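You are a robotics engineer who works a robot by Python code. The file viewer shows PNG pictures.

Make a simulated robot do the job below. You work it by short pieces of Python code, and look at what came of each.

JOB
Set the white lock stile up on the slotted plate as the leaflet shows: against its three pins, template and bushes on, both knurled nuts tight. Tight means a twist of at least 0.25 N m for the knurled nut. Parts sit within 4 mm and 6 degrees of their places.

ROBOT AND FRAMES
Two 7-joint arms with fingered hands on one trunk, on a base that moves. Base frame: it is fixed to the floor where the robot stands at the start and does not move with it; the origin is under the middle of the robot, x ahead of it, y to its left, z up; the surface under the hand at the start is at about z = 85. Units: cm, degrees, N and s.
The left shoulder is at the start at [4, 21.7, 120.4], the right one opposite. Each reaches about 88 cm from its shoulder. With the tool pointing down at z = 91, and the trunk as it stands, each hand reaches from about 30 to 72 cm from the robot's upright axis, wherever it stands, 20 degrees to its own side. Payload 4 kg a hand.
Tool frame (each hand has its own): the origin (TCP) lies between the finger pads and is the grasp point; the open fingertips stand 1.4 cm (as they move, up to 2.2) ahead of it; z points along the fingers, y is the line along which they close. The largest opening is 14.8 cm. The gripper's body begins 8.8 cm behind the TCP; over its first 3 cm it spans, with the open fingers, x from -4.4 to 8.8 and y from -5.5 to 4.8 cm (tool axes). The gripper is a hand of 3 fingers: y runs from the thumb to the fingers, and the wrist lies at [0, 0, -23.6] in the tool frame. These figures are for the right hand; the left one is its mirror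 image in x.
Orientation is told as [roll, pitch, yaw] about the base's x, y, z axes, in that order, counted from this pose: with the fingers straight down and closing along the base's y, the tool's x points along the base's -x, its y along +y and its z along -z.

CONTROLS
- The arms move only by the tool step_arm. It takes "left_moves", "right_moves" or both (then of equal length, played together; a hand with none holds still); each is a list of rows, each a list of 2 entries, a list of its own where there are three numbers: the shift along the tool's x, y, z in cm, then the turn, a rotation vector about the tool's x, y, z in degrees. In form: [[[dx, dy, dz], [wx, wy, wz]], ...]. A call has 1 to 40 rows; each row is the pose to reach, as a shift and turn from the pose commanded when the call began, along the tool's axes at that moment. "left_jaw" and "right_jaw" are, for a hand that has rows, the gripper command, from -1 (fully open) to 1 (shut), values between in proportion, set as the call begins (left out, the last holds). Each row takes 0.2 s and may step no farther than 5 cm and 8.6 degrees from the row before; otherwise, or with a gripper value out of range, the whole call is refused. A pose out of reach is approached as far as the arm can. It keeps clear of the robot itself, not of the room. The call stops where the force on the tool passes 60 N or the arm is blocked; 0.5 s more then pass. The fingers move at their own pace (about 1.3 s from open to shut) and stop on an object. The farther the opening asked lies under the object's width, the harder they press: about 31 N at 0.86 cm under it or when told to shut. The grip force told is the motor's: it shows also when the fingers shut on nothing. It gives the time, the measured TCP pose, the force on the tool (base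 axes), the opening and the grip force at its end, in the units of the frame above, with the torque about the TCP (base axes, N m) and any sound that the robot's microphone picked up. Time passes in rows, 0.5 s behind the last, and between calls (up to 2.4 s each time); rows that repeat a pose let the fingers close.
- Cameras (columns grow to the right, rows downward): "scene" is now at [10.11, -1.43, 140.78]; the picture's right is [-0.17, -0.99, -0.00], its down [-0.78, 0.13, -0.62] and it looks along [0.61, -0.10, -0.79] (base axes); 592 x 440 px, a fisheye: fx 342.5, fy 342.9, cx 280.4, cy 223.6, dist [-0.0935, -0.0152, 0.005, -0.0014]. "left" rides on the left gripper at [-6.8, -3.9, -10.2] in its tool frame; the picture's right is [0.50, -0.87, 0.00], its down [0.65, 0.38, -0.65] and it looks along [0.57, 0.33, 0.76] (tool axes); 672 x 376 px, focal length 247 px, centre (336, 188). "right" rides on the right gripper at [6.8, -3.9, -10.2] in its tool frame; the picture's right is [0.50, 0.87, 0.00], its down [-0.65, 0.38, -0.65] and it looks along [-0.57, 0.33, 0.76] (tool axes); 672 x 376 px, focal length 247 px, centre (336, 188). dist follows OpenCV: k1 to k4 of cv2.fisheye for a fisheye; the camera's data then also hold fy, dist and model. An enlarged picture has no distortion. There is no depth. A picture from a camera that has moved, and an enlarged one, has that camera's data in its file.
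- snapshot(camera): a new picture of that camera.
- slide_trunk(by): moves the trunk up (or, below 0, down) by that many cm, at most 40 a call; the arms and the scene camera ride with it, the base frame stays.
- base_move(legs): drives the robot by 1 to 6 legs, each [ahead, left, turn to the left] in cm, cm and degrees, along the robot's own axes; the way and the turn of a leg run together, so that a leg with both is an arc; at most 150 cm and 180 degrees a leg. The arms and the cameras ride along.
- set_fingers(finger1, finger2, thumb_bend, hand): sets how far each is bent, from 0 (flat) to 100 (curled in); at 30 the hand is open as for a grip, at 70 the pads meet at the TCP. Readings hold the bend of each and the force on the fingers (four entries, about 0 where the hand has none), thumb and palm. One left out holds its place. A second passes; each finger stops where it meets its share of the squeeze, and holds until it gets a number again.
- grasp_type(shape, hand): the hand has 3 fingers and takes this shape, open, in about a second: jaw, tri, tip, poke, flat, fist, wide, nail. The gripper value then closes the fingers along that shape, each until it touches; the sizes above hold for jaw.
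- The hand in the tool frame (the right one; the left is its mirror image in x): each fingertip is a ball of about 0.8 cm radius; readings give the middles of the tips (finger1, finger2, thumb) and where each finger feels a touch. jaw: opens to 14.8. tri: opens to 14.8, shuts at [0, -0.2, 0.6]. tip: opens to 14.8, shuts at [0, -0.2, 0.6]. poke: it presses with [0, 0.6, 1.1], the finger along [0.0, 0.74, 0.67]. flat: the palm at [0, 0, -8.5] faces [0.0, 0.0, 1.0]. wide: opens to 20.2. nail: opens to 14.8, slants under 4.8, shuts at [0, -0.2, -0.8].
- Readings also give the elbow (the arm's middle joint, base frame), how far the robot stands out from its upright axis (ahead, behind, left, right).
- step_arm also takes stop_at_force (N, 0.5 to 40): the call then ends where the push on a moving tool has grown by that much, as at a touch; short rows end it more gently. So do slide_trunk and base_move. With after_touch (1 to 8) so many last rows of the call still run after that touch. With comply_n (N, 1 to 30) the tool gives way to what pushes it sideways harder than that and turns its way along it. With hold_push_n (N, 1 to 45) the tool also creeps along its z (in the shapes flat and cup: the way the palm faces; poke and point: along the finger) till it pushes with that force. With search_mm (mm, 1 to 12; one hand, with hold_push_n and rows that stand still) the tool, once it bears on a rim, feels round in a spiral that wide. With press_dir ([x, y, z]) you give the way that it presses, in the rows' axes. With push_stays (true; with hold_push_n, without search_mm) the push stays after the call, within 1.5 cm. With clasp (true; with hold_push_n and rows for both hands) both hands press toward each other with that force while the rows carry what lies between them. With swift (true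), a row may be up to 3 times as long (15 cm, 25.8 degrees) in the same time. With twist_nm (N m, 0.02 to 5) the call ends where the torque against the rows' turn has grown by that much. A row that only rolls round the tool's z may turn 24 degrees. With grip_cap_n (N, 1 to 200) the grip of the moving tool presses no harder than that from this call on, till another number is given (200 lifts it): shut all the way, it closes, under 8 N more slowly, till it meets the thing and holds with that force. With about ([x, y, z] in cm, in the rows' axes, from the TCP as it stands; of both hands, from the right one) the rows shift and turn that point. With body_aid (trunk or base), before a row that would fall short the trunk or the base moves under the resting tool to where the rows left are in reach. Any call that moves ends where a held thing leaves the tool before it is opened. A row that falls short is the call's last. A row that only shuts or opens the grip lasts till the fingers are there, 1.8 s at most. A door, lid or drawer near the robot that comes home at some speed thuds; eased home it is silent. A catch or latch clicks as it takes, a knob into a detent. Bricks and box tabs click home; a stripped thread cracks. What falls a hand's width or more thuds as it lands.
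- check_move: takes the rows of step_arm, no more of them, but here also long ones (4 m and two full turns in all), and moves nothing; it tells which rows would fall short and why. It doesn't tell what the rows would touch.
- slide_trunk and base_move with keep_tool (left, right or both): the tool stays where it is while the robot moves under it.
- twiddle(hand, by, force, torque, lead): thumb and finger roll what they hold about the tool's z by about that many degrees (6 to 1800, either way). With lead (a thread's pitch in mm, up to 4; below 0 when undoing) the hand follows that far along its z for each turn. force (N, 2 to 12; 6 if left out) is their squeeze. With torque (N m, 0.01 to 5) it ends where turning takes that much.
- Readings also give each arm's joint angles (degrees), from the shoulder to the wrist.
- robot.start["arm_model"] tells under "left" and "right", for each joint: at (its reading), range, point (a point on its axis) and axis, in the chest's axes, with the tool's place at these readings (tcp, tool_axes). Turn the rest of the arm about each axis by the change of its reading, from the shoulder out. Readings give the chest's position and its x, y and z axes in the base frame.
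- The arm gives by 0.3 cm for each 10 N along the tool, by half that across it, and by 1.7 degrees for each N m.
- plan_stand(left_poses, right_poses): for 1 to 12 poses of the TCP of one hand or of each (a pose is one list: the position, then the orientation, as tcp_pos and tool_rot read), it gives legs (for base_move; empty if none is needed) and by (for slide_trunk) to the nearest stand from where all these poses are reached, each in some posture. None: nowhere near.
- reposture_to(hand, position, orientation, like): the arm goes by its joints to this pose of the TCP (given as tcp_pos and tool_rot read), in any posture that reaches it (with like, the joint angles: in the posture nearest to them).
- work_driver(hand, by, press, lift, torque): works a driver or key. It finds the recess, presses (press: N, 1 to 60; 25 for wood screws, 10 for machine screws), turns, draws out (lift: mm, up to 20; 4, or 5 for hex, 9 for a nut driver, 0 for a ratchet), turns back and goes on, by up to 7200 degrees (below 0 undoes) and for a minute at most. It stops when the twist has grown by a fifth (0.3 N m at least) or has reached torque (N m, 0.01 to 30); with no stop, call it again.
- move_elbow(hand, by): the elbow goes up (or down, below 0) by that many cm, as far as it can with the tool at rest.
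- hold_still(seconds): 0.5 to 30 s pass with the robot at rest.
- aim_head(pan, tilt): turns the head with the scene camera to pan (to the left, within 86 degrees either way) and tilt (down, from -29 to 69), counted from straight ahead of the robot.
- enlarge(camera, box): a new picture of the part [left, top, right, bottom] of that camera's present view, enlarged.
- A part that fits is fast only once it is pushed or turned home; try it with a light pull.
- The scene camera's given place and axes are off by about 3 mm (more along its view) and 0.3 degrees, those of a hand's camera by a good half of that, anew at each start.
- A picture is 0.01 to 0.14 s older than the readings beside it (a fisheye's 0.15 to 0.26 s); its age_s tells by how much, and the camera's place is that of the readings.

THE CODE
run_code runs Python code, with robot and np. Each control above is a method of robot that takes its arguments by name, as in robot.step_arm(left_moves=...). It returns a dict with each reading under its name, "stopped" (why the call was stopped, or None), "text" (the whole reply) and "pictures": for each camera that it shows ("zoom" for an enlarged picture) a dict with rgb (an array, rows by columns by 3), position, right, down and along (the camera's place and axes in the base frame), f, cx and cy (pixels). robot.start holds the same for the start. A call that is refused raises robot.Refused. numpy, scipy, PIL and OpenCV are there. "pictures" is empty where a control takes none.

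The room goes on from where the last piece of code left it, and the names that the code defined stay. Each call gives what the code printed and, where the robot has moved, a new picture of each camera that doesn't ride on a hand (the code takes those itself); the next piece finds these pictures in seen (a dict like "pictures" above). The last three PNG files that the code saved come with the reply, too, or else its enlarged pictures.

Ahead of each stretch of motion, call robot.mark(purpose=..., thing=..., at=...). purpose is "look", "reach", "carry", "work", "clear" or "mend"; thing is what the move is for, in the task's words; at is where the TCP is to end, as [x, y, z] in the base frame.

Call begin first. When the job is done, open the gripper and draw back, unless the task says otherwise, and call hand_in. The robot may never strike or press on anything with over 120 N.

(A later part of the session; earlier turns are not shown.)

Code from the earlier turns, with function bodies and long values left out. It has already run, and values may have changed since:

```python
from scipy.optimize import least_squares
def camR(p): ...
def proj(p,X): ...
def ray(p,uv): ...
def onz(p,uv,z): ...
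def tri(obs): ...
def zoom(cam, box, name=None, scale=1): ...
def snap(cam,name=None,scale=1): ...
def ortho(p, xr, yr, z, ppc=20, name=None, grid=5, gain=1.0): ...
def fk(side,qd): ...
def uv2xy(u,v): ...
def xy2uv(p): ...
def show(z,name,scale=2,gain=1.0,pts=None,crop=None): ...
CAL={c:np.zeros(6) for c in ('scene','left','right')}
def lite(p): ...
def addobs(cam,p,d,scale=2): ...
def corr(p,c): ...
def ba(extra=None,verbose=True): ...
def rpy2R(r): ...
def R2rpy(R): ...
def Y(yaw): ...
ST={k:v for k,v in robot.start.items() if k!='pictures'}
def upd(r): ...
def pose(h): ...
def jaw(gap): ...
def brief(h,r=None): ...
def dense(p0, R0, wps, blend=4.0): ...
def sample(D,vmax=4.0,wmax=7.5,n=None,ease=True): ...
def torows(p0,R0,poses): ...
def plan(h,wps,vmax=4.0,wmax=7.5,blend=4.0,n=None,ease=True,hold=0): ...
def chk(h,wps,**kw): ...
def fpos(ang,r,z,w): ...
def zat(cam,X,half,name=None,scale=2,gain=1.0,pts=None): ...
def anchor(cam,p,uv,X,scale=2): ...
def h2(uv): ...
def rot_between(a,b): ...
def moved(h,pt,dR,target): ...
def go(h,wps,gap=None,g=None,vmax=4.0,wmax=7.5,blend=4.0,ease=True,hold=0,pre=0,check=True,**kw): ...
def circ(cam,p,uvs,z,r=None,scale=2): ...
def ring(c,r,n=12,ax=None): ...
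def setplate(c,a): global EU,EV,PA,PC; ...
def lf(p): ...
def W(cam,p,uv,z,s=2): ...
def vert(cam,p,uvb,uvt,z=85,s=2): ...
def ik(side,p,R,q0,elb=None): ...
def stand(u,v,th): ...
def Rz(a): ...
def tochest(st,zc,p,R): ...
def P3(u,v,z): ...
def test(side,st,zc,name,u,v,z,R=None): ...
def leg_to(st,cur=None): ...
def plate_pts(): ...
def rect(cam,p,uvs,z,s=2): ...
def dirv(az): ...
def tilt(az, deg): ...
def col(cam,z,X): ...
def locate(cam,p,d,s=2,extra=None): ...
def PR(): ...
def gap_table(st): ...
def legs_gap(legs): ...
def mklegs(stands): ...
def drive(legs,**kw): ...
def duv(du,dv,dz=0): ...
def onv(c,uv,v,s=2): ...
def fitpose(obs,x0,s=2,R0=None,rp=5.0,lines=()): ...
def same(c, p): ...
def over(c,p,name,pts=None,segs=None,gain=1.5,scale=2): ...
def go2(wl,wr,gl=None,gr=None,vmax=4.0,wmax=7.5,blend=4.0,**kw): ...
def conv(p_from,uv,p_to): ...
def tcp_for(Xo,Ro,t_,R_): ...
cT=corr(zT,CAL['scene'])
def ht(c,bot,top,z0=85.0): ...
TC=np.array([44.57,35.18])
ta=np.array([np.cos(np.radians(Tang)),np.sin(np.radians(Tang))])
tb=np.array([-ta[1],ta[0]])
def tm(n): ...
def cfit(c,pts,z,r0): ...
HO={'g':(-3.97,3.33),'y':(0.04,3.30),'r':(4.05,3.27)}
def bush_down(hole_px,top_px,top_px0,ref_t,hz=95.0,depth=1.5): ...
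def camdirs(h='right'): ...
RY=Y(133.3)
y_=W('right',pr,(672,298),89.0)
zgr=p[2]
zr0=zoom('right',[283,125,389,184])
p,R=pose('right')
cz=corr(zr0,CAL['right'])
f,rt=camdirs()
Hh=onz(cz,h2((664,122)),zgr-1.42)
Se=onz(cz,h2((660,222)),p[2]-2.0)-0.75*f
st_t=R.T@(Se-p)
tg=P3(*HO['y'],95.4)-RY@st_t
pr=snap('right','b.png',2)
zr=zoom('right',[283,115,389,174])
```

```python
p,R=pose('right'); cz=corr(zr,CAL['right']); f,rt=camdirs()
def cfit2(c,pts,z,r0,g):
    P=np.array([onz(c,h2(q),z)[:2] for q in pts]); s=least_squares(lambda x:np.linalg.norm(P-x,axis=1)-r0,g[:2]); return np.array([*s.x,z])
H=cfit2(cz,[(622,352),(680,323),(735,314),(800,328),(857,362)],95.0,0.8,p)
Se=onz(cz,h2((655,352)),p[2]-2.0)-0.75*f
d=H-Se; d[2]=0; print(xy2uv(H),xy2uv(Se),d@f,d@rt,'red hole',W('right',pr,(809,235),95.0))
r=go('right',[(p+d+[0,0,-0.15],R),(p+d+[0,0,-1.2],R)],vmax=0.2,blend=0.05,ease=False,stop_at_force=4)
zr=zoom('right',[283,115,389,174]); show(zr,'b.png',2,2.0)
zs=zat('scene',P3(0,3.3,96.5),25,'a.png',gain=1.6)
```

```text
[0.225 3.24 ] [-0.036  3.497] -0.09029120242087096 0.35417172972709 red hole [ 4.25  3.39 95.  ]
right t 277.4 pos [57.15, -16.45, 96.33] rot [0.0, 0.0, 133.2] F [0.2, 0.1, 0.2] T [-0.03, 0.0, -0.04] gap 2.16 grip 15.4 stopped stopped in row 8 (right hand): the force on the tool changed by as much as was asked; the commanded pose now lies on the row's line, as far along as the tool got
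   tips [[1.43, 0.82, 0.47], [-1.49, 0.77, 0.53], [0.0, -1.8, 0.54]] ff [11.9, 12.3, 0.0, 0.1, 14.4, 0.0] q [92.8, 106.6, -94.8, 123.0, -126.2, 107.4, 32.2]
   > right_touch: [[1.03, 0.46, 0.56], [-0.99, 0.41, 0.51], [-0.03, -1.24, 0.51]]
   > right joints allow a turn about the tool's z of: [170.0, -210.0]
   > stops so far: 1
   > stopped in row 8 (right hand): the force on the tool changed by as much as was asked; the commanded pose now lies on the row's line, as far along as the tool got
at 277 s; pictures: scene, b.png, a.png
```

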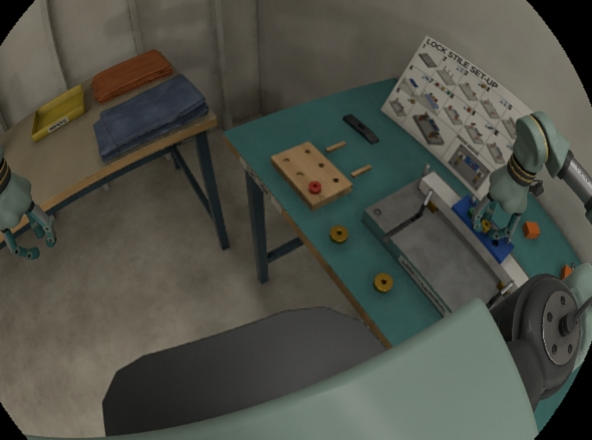

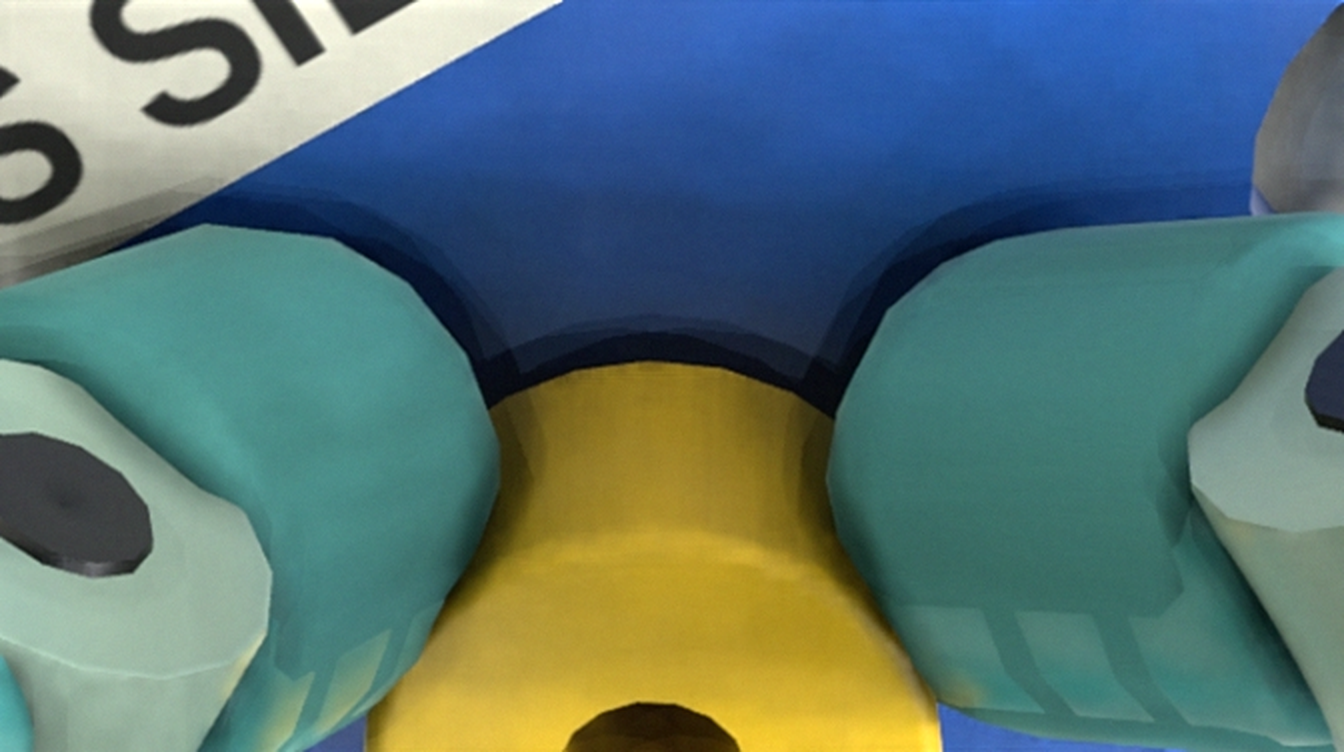

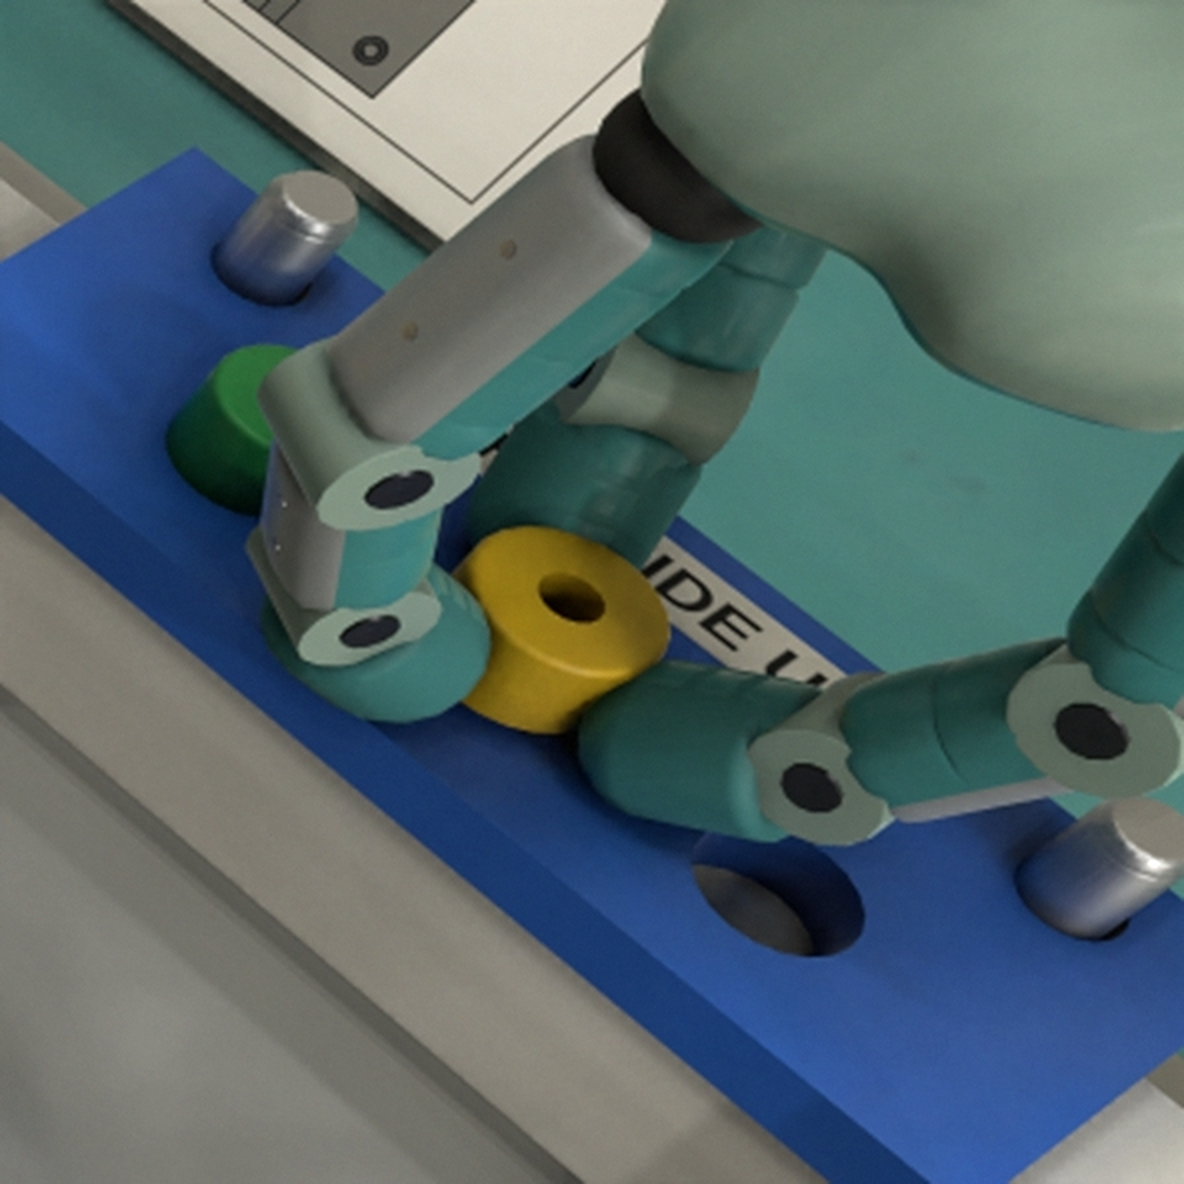

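```python
p,R=pose('right')
robot.mark(purpose="clear", thing="yellow bush", at=(p+[0,0,4]).round(1).tolist())
r=go('right',[(p+[0,0,0.15],R),(p+[0,0,0.3],R)],gap=3.3,vmax=0.15,ease=False)
robot.mark(purpose="reach", thing="red bush", at=P3(-30.55,-17,89.0).round(1).tolist())
r=go('right',[(p+[0,0,4.3],R),(P3(-18,-7,101),RY),(P3(-29.5,-16,96),RY),(P3(-30.5,-17.0,91.5),RY)],vmax=4,blend=2.5)
pr=snap('right','b.png',2)
zs=zat('scene',P3(0,3.3,96.5),25,'a.png',gain=1.6)
```

```text
right t 278.5 pos [57.11, -16.55, 96.75] rot [0.0, 0.0, 133.2] F [-0.1, -0.3, -0.5] T [0.01, 0.05, 0.03] gap 3.18 grip 0.0 stopped None
   tips [[1.94, 1.14, 0.49], [-1.97, 1.2, 0.5], [-0.03, -2.23, 0.61]] ff [0.1, 0.0, 0.0, 0.1, 0.1, 0.1] q [92.7, 106.7, -94.2, 123.1, -126.2, 107.9, 31.9]
   > right joints allow a turn about the tool's z of: [170.0, -210.0]
   > stops so far: 1
right t 282.3 pos [30.45, 8.68, 91.5] rot [0.0, 0.0, 133.2] F [0.7, 0.2, 1.0] T [-0.01, 0.01, -0.02] gap 3.34 grip 0.0 stopped None
   tips [[2.15, 1.17, 0.6], [-2.15, 1.11, 0.66], [0.09, -2.37, 0.59]] ff [0.1, 0.1, 0.0, 0.1, 0.1, 0.1] q [79.8, 48.0, -86.2, 98.1, -130.9, 105.4, 66.8]
   > right joints allow a turn about the tool's z of: [130.0, -250.0]
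   > stops so far: 1
at 282 s; pictures: scene, b.png, a.png
```

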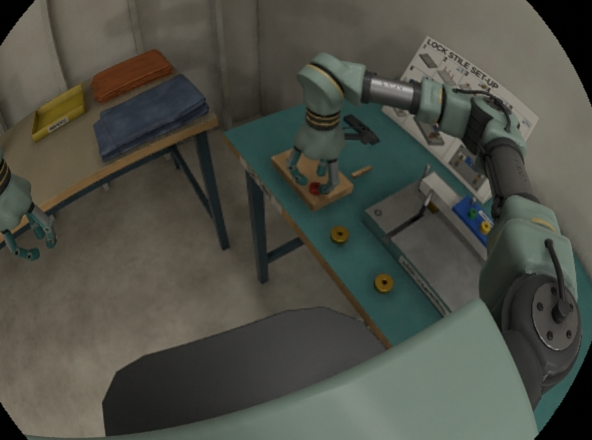

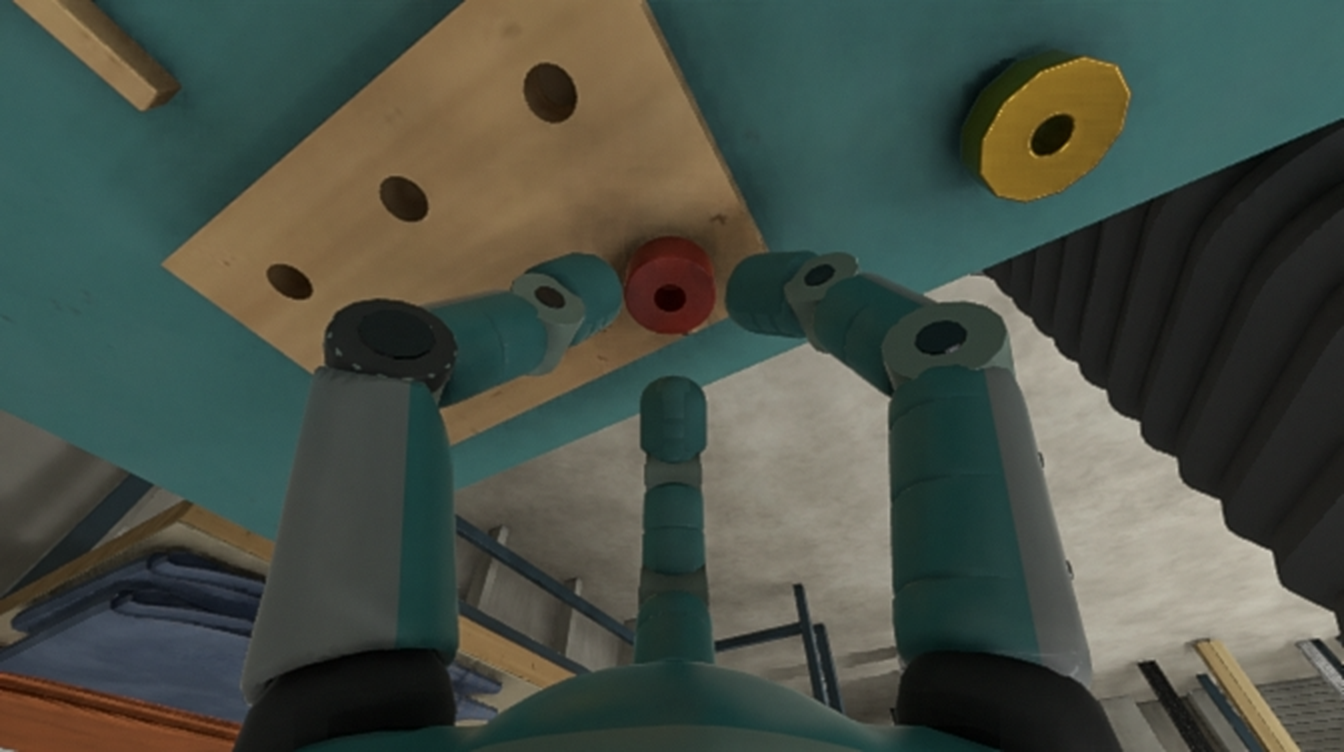

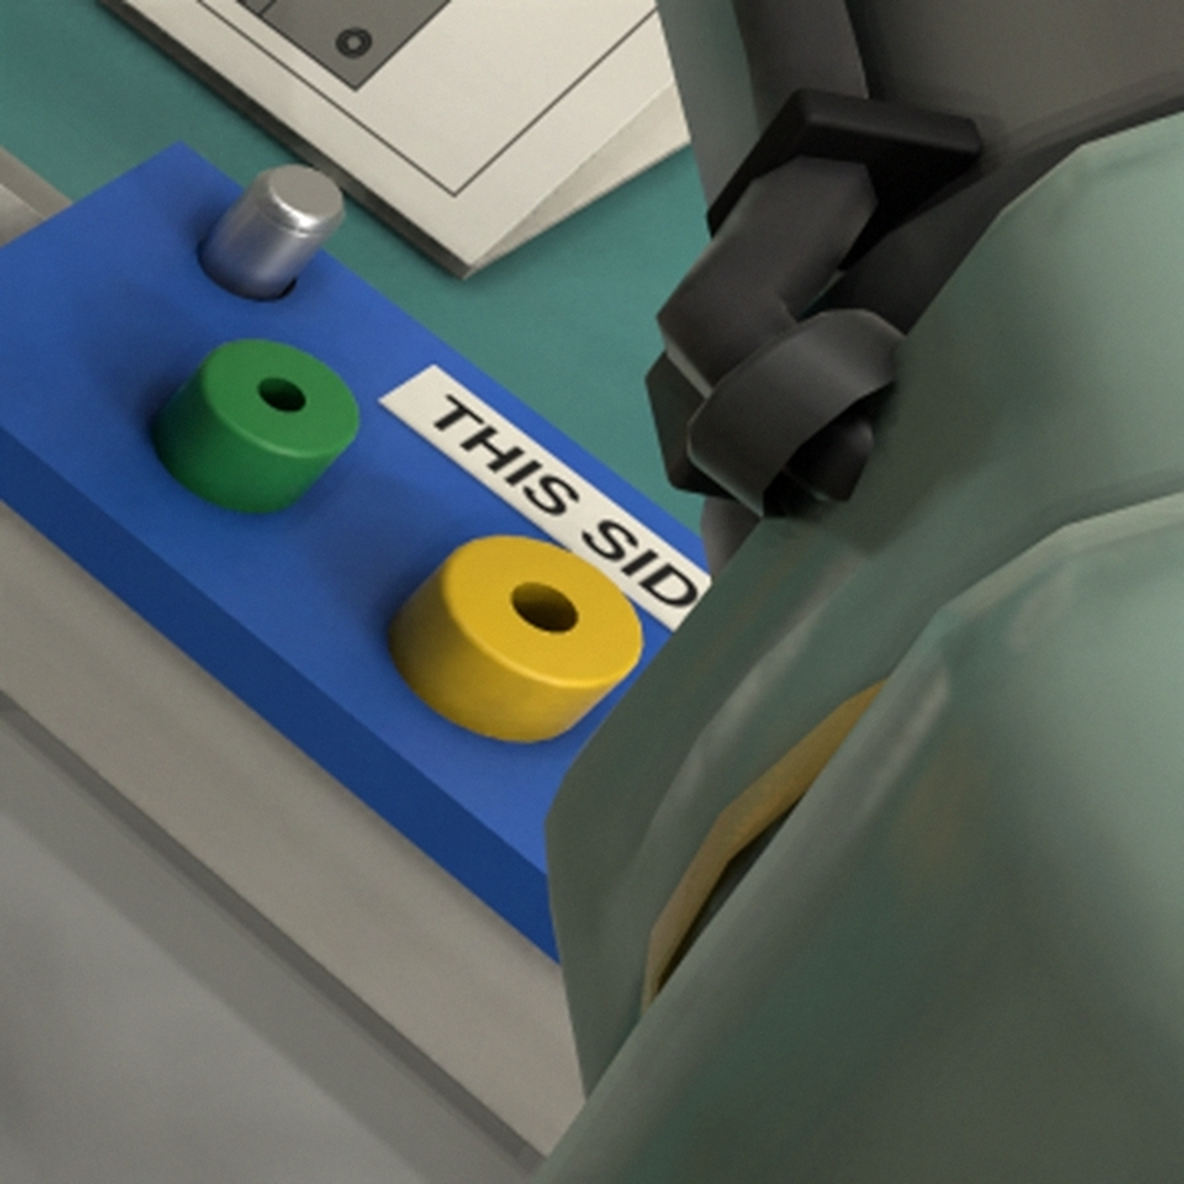

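```python
y_=W('right',pr,(670,297),88.95); print(y_,'nut',W('right',pr,(1053,134),86.7))
r=go('right',[(P3(y_[0],y_[1],90.6),RY),(P3(y_[0],y_[1],89.03),RY)],gap=4.2,vmax=0.8,blend=0.5,stop_at_force=3)
r=go('right',[],gap=2.15,pre=3)
assert ST['right_grip_force']>5
p,R=pose('right'); zgr=p[2]
robot.mark(purpose="carry", thing="red bush", at=P3(*HO['r'],96.4).round(1).tolist())
r=go('right',[(p+[0,0,1.5],R)],vmax=0.7,stop_at_force=8)
tg=P3(4.22,3.3,95.4)-RY@np.array([0.05,-0.1,2.0])
r=go('right',[(P3(-29.5,-16,99.5),RY),(P3(-18,-6,101),RY),(tg+[0,0,3],RY),(tg,RY)],vmax=4,blend=3)
pr=snap('right','b.png',2)
zr=zoom('right',[283,115,389,174]); show(zr,'a.png',2,2.5)
```

```text
[-30.41 -17.13  88.95] nut [-18.99 -19.11  86.7 ]
right t 284.0 pos [30.45, 8.74, 89.14] rot [-0.1, 0.1, 133.7] F [0.9, -0.1, -0.9] T [-0.01, 0.03, 0.0] gap 4.28 grip 0.0 stopped None
   tips [[2.44, 1.34, 0.54], [-2.51, 1.54, 0.57], [0.0, -2.9, 0.6]] ff [0.0, 0.0, 0.1, 0.0, 0.1, 0.0] q [77.0, 47.4, -86.3, 96.8, -131.7, 102.6, 67.1]
   > right joints allow a turn about the tool's z of: [130.0, -250.0]
   > stops so far: 1
right t 285.8 pos [30.45, 8.69, 89.12] rot [-0.1, 0.1, 133.7] F [0.2, -0.4, -0.8] T [0.0, -0.02, 0.06] gap 3.06 grip 27.7 stopped None
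   tips [[1.47, 0.85, 0.36], [-1.52, 0.97, 0.31], [-0.05, -2.05, 0.43]] ff [19.4, 19.5, 0.0, 0.0, 20.3, 0.1] q [76.9, 47.4, -86.3, 97.0, -131.8, 102.6, 67.2]
   > right_mean force: [-0.05, -0.09, 0.14]
   > right_touch: [[1.02, 0.53, 0.33], [-1.11, 0.75, 0.32], [0.02, -1.47, 0.42]]
   > right joints allow a turn about the tool's z of: [130.0, -250.0]
   > stops so far: 1
right t 287.2 pos [30.43, 8.69, 90.63] rot [-0.1, 0.1, 133.7] F [-0.1, 0.2, -1.4] T [0.02, 0.04, 0.0] gap 3.08 grip 31.4 stopped None
   tips [[1.52, 0.94, 0.25], [-1.52, 0.97, 0.31], [-0.05, -2.05, 0.43]] ff [23.7, 24.5, 0.0, 0.1, 25.5, 0.0] q [78.6, 47.6, -86.3, 97.5, -131.2, 104.3, 66.7]
   > right_touch: [[1.09, 0.59, 0.46], [-1.06, 0.69, 0.33], [0.04, -1.52, 0.43]]
   > right joints allow a turn about the tool's z of: [130.0, -250.0]
   > stops so far: 1
right t 291.2 pos [58.21, -20.45, 97.21] rot [0.0, 0.1, 133.1] F [0.5, -0.6, -0.7] T [0.0, -0.04, 0.0] gap 3.08 grip 31.1 stopped None
   tips [[1.52, 0.94, 0.25], [-1.52, 0.97, 0.31], [-0.05, -2.05, 0.43]] ff [23.6, 24.2, 0.0, 0.0, 26.4, 0.0] q [92.2, 113.5, -92.6, 125.9, -126.4, 109.4, 27.2]
   > right_touch: [[1.12, 0.5, 0.41], [-1.08, 0.64, 0.27], [-0.02, -1.48, 0.47]]
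   > right joints allow a turn about the tool's z of: [170.0, -210.0]
   > stops so far: 1
at 291 s; pictures: scene, b.png, a.png
```

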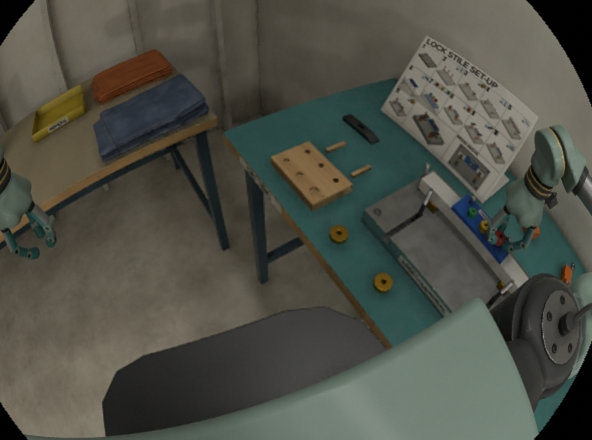

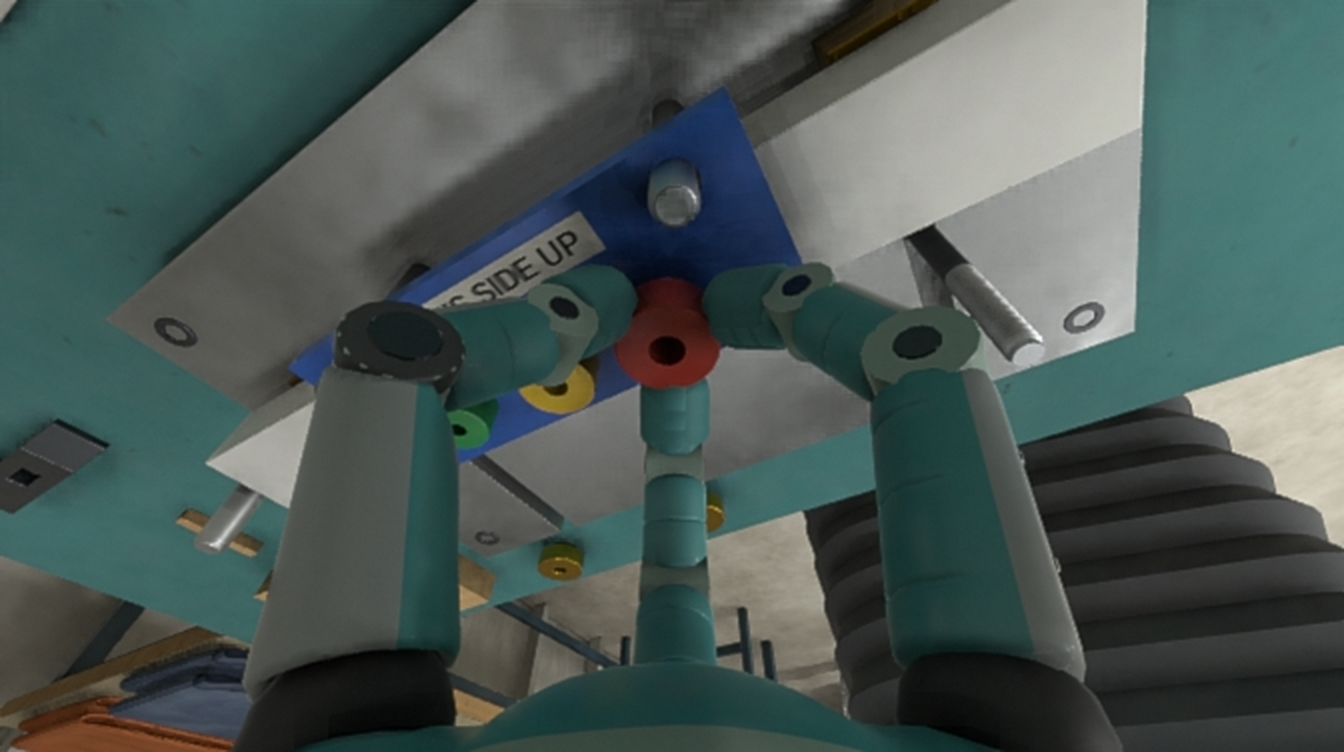

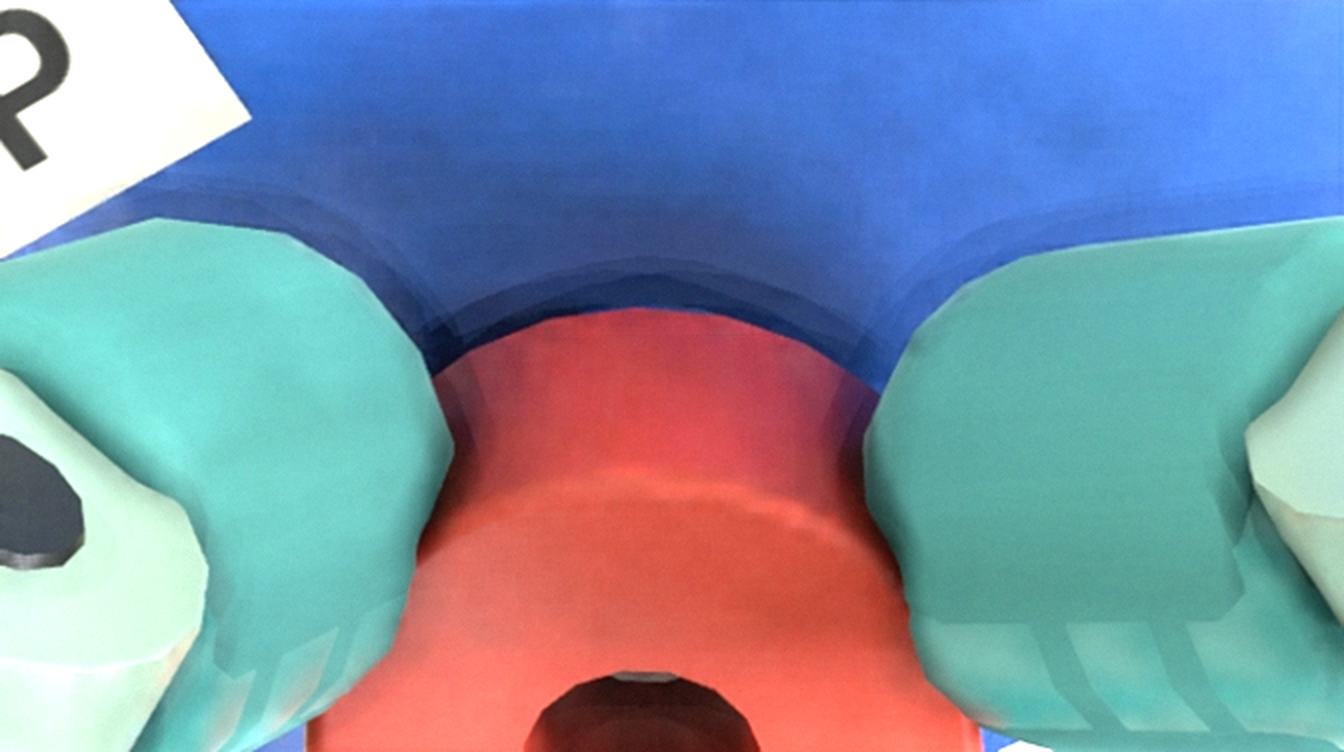

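```python
p,R=pose('right'); cz=corr(zr,CAL['right']); cr=corr(pr,CAL['right']); f,rt=camdirs()
lab1=xy2uv(onz(cT,h2((717,606)),86.0))-TC; lab1=np.array([lab1@ta,lab1@tb]); print('label',lab1)
obs=[(cr,tm('FR'),(722,87)),(cz,(*lab1,0),(251,119)),(cr,(6,2.05,1.5),(675,204)),(cr,(-8,3.23,0),(290,368)),(cr,(0,-1,1.45),(555,388)),(cr,(-4,-1,1.45),(459,430))]
Xt,Rt_=fitpose(obs,P3(0,4.3,95),rp=0.3)
H=Xt+Rt_@np.array([4,-1,0])
for dep in (1.9,2.05):
    Se=onz(cz,h2((650,305)),p[2]-dep)-0.95*f; print(dep,xy2uv(H),H[2],xy2uv(Se),(H-Se)@f,(H-Se)@rt)
print('FR only',W('right',pr,(722,87),95.0)[:2]-[4,4.23],'label only',W('right',zr,(251,119),95.0)[:2]-lab1+[4,-1],'top',W('right',pr,(667,349),p[2]-0.1))
```

```text
label [3.558 1.558]
  fit uv [0.146 4.197] z 94.79 rot(u,v,z) [0.21 0.05 0.23] res [0.07 0.14 0.04 0.03 0.04 0.09]
1.9 [4.15  3.213] 94.78520878541391 [4.324 3.415] -0.26252707316513496 -0.04867508337020452
2.05 [4.15  3.213] 94.78520878541391 [4.28  3.342] -0.17750713616825808 -0.04760479810202419
FR only [4.13 3.35] label only [4.132 3.152] top [ 4.23  3.31 97.11]
at 291 s; pictures: none, as the robot has not moved
```

```python
d=-0.16*f-0.05*rt
r=go('right',[(p+d+[0,0,-0.05],R),(p+d+[0,0,-1.05],R)],vmax=0.2,blend=0.05,ease=False,stop_at_force=4)
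zr=zoom('right',[283,115,389,174]); show(zr,'b.png',2,2.0)
zs=zat('scene',P3(3,3.3,96.5),25,'a.png',gain=1.6)
```

```text
right t 292.7 pos [57.84, -20.32, 96.32] rot [-0.1, 0.1, 133.3] F [0.7, 0.3, 1.4] T [0.05, -0.04, 0.01] gap 3.08 grip 31.2 stopped None
   tips [[1.52, 0.94, 0.25], [-1.52, 0.97, 0.31], [-0.05, -2.05, 0.43]] ff [23.8, 24.6, 0.1, 0.0, 29.2, 0.0] q [92.3, 113.2, -94.6, 126.1, -126.5, 107.2, 28.8]
   > right_touch: [[1.1, 0.62, 0.4], [-1.15, 0.6, 0.29], [-0.06, -1.62, 0.48]]
   > right joints allow a turn about the tool's z of: [170.0, -210.0]
   > stops so far: 1
at 293 s; pictures: scene, b.png, a.png
```

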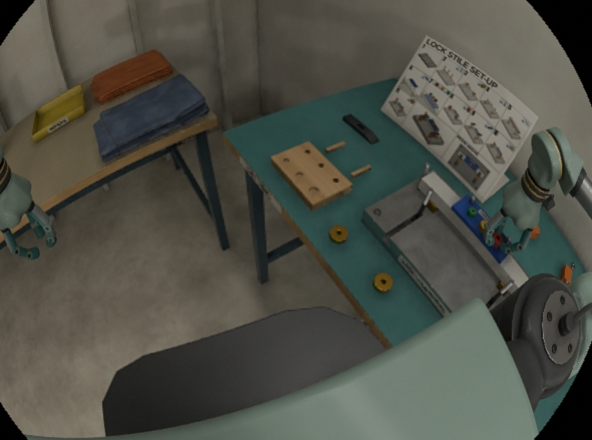

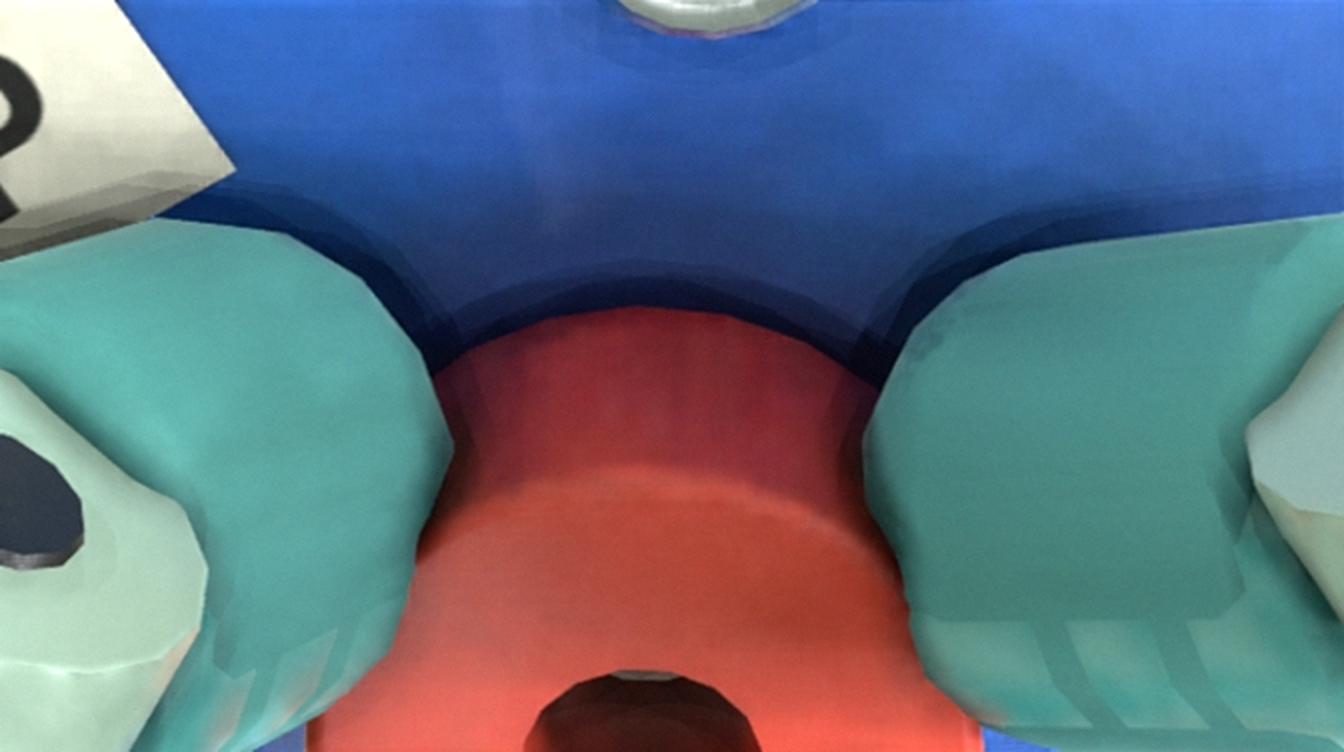

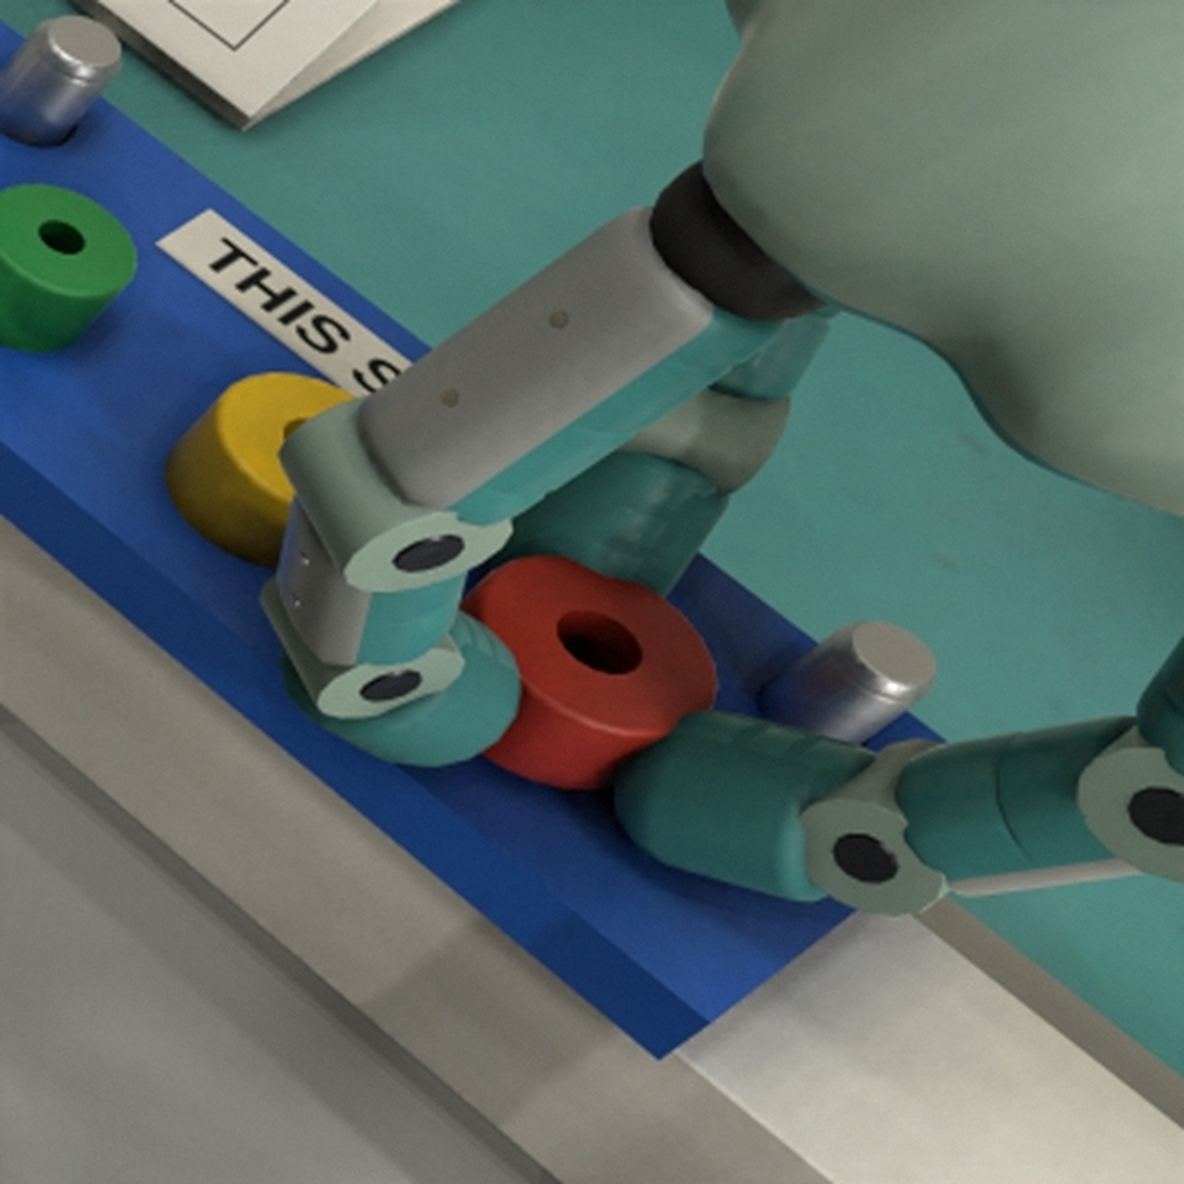

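```python
p,R=pose('right')
robot.mark(purpose="clear", thing="red bush", at=(p+[0,0,4]).round(1).tolist())
r=go('right',[(p+[0,0,0.15],R),(p+[0,0,0.3],R)],gap=3.9,vmax=0.15,ease=False)
aA=np.array([np.cos(np.radians(53.7)),np.sin(np.radians(53.7))]); CA=np.array([9.5,28.45])
tA=CA-3.1*aA
robot.mark(purpose="reach", thing="orange heel block", at=P3(*tA,86.85).round(1).tolist())
r=go('right',[(p+[0,0,4.5],R),(P3(6.5,19,100),Y(129)),(P3(*tA,91),Y(127))],vmax=4,blend=2.5)
pr=snap('right','b.png',2)
zs=zat('scene',P3(9.5,28.45,86.5),20,'a.png',gain=1.4)
zs2=zat('scene',P3(0,3.3,96.5),35,'c.png',gain=1.4)
```

```text
right t 293.8 pos [57.89, -20.31, 96.4] rot [0.0, 0.1, 133.3] F [0.2, 0.4, -0.3] T [0.02, -0.05, 0.0] gap 3.75 grip 0.0 stopped None
   tips [[1.98, 1.13, 0.4], [-1.98, 1.06, 0.38], [0.02, -2.33, 0.4]] ff [0.0, 0.0, 0.0, 0.0, 0.1, 0.0] q [92.2, 113.2, -94.3, 126.1, -126.5, 107.5, 28.7]
   > right joints allow a turn about the tool's z of: [170.0, -210.0]
   > stops so far: 1
right t 296.3 pos [81.19, -18.35, 90.83] rot [-0.1, -0.4, 127.0] F [-0.1, 0.3, 1.1] T [0.01, -0.02, 0.01] gap 4.01 grip 0.1 stopped None
   tips [[2.36, 1.49, 0.57], [-2.41, 1.33, 0.54], [-0.07, -2.83, 0.61]] ff [0.0, 0.1, 0.0, 0.0, 0.1, 0.1] q [89.5, 100.4, -103.9, 65.2, -110.5, 91.4, -6.9]
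   > right joints allow a turn about the tool's z of: [180.0, -160.0]
   > stops so far: 1
at 296 s; pictures: scene, b.png, a.png, c.png
```

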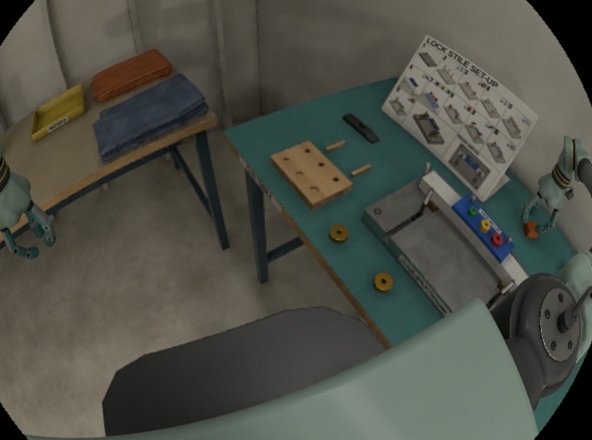

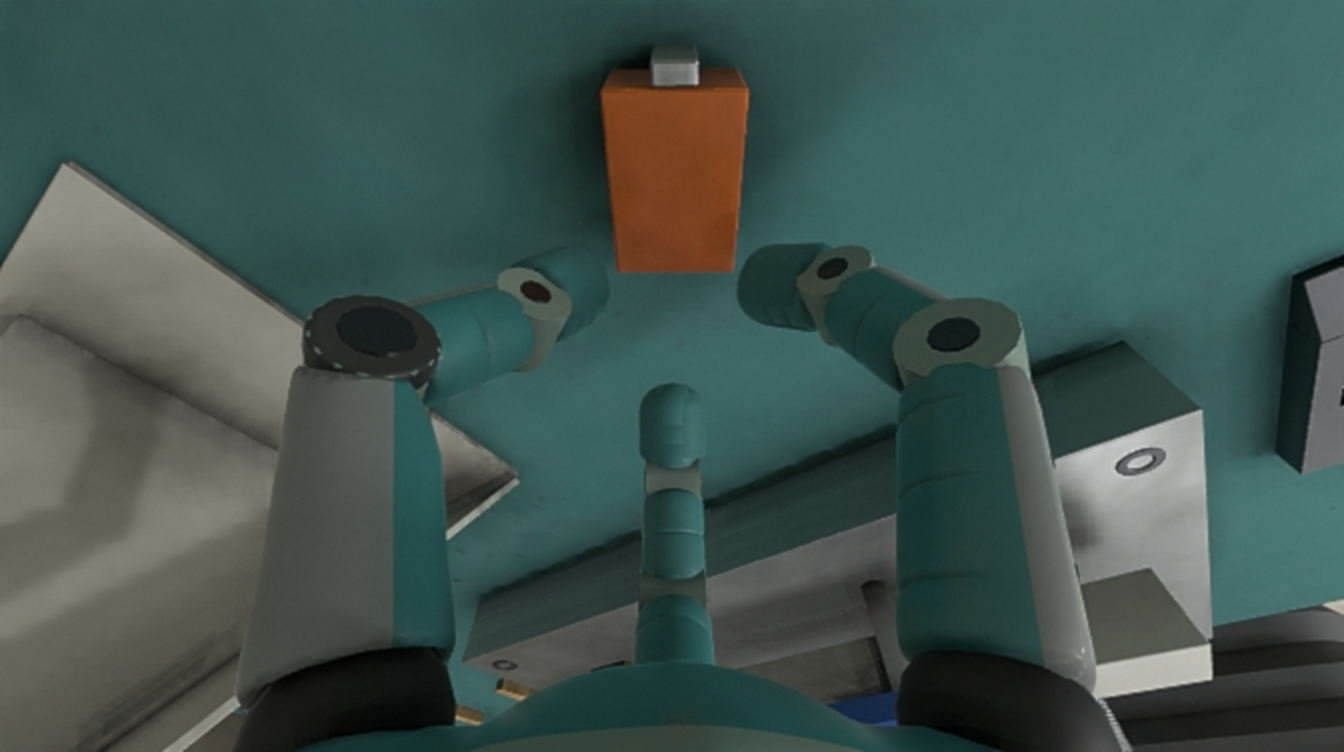

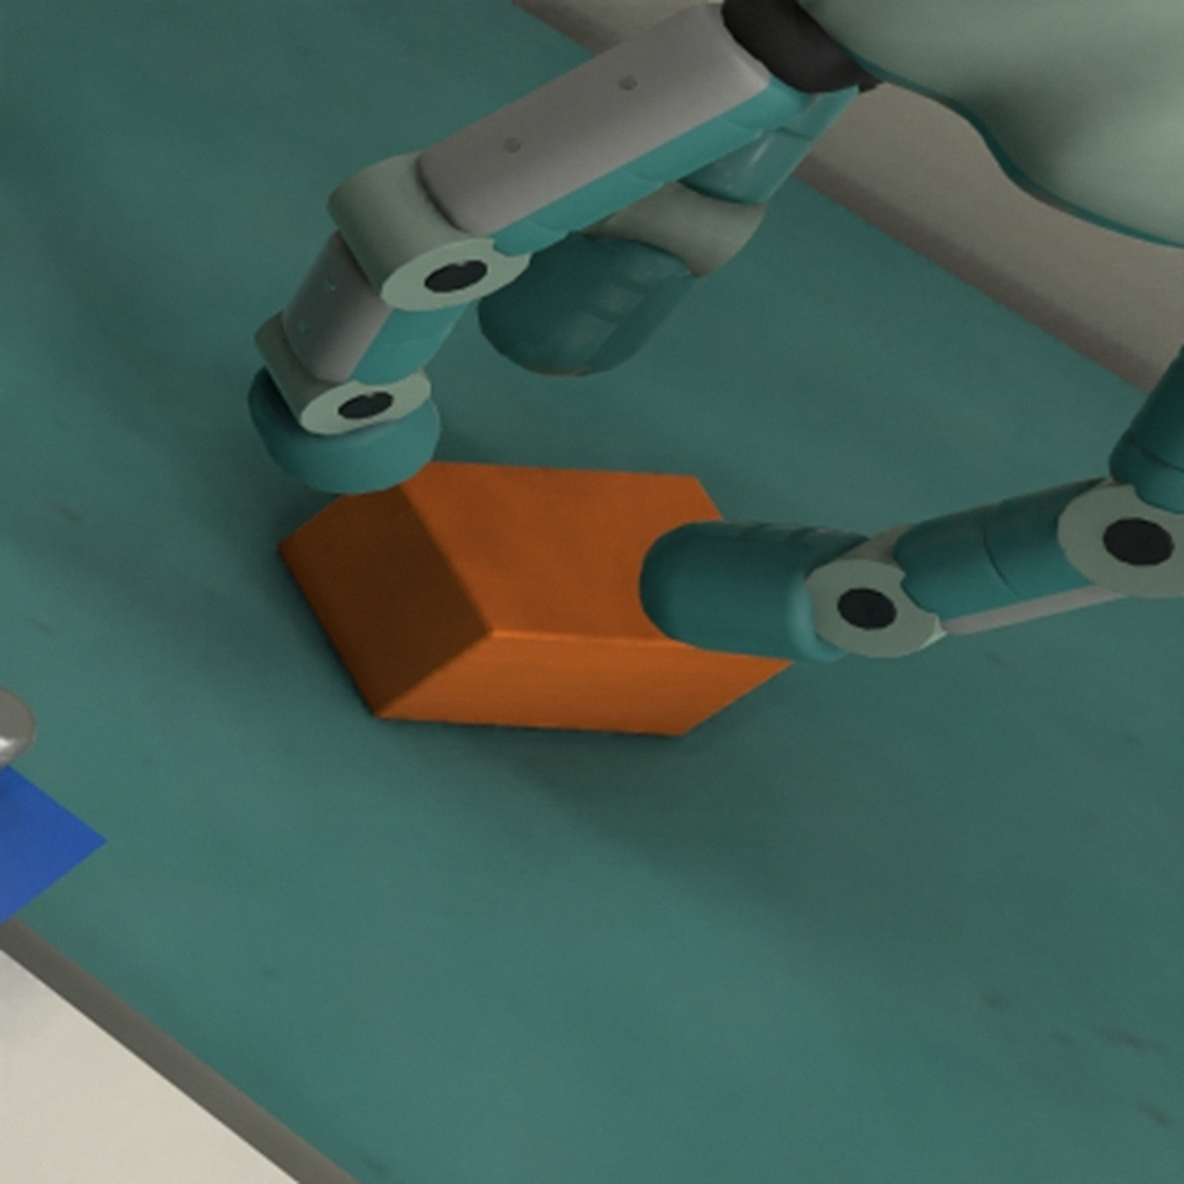

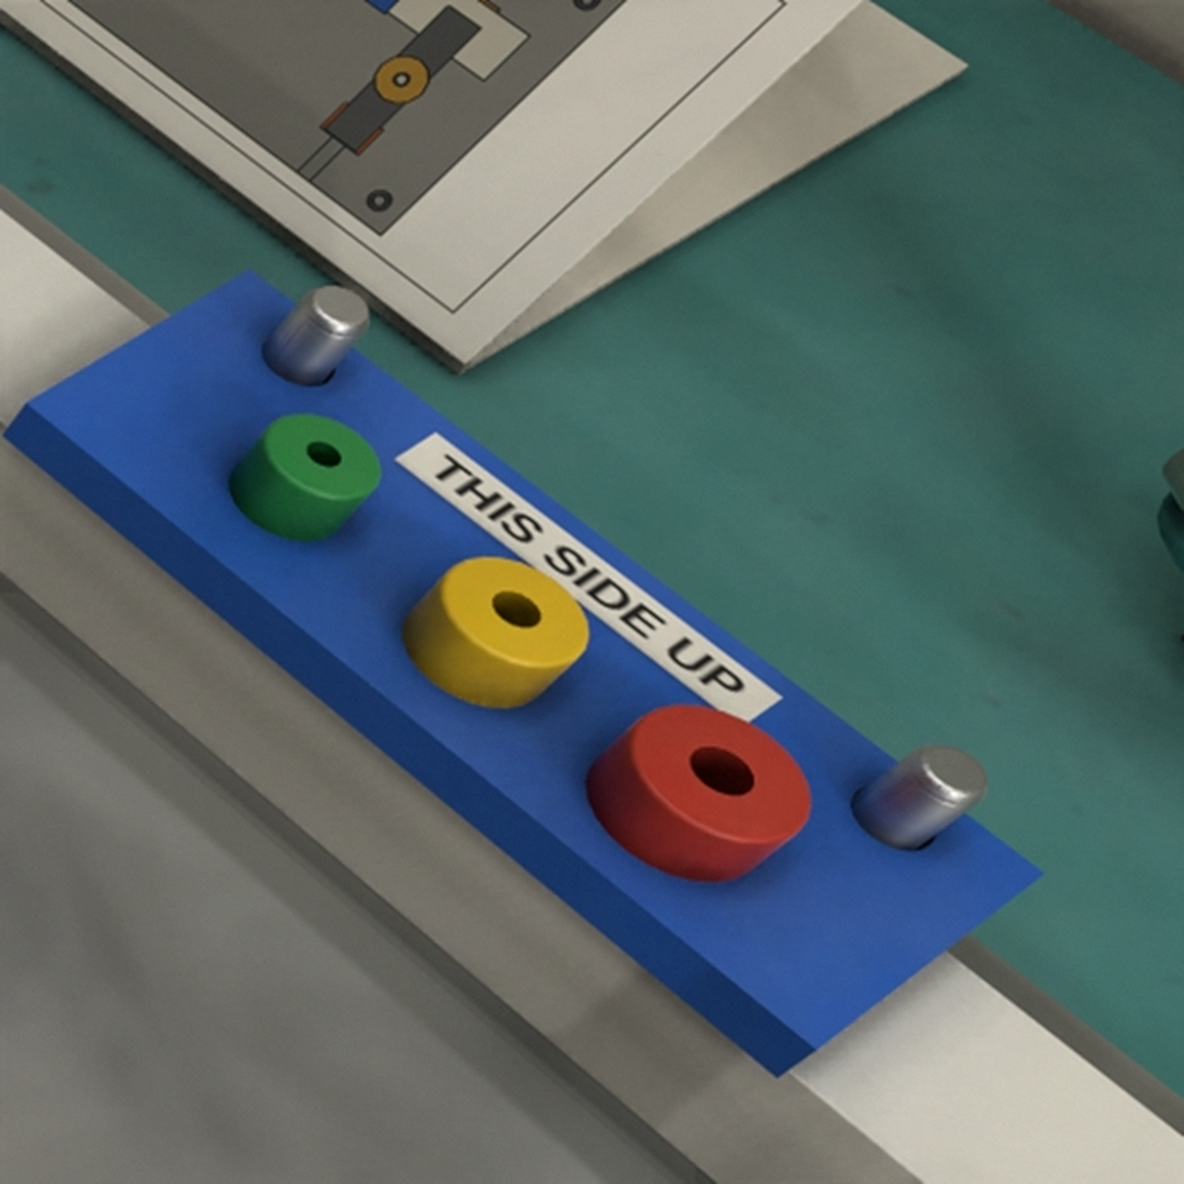

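```python
c=[W('right',pr,uv,87.6)[:2] for uv in [(601,90),(750,88),(734,272),(617,272)]]; print(c)
CA=np.mean(c,0); aA=(c[0]+c[1]-c[2]-c[3]); aA/=np.linalg.norm(aA); phi=np.degrees(np.arctan2(aA[1],aA[0])); print(CA,phi,np.linalg.norm(c[0]-c[1]),np.linalg.norm(c[0]-c[3]))
RA=Y(phi+73.31); tA=CA-2.95*aA
r=go('right',[(P3(*tA,89.5),RA),(P3(*tA,86.8),RA)],gap=5.4,vmax=0.9,blend=0.5,stop_at_force=3)
r=go('right',[],gap=3.7,pre=3)
pr=snap('right','b.png',2)
```

```text
[array([ 9.58, 31.39]), array([12.48, 29.3 ]), array([ 9.56, 25.31]), array([ 6.68, 27.43])]
[ 9.575 28.358] 53.793056817080675 3.5746468357027945 4.908319468005319
right t 298.4 pos [81.17, -18.77, 86.88] rot [0.1, 0.3, 127.0] F [-0.7, -0.4, -0.7] T [-0.01, -0.02, 0.0] gap 5.43 grip 0.0 stopped None
   tips [[3.05, 1.79, 0.69], [-2.97, 1.73, 0.61], [-0.05, -3.5, 0.63]] ff [0.1, 0.0, 0.0, 0.0, 0.1, 0.0] q [88.3, 98.4, -112.4, 63.5, -102.0, 81.4, -4.1]
   > right joints allow a turn about the tool's z of: [170.0, -160.0]
   > stops so far: 1
right t 300.2 pos [81.13, -18.75, 86.9] rot [0.0, 0.3, 126.9] F [-1.6, -0.4, 2.3] T [0.0, 0.0, -0.07] gap 3.64 grip 2.3 stopped None
   tips [[1.91, 1.53, 0.58], [-1.9, 1.14, 0.37], [0.01, -2.77, 0.65]] ff [5.1, 0.1, 0.0, 0.0, 4.3, 0.1] q [88.3, 98.3, -112.5, 63.4, -101.9, 81.3, -4.0]
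   > right_mean force: [-0.08, 0.23, 0.17]
   > right_touch: [[1.68, 1.01, 0.6], -, [0.31, -2.3, 0.66]]
   > right joints allow a turn about the tool's z of: [170.0, -160.0]
   > stops so far: 1
at 300 s; pictures: scene, b.png
```

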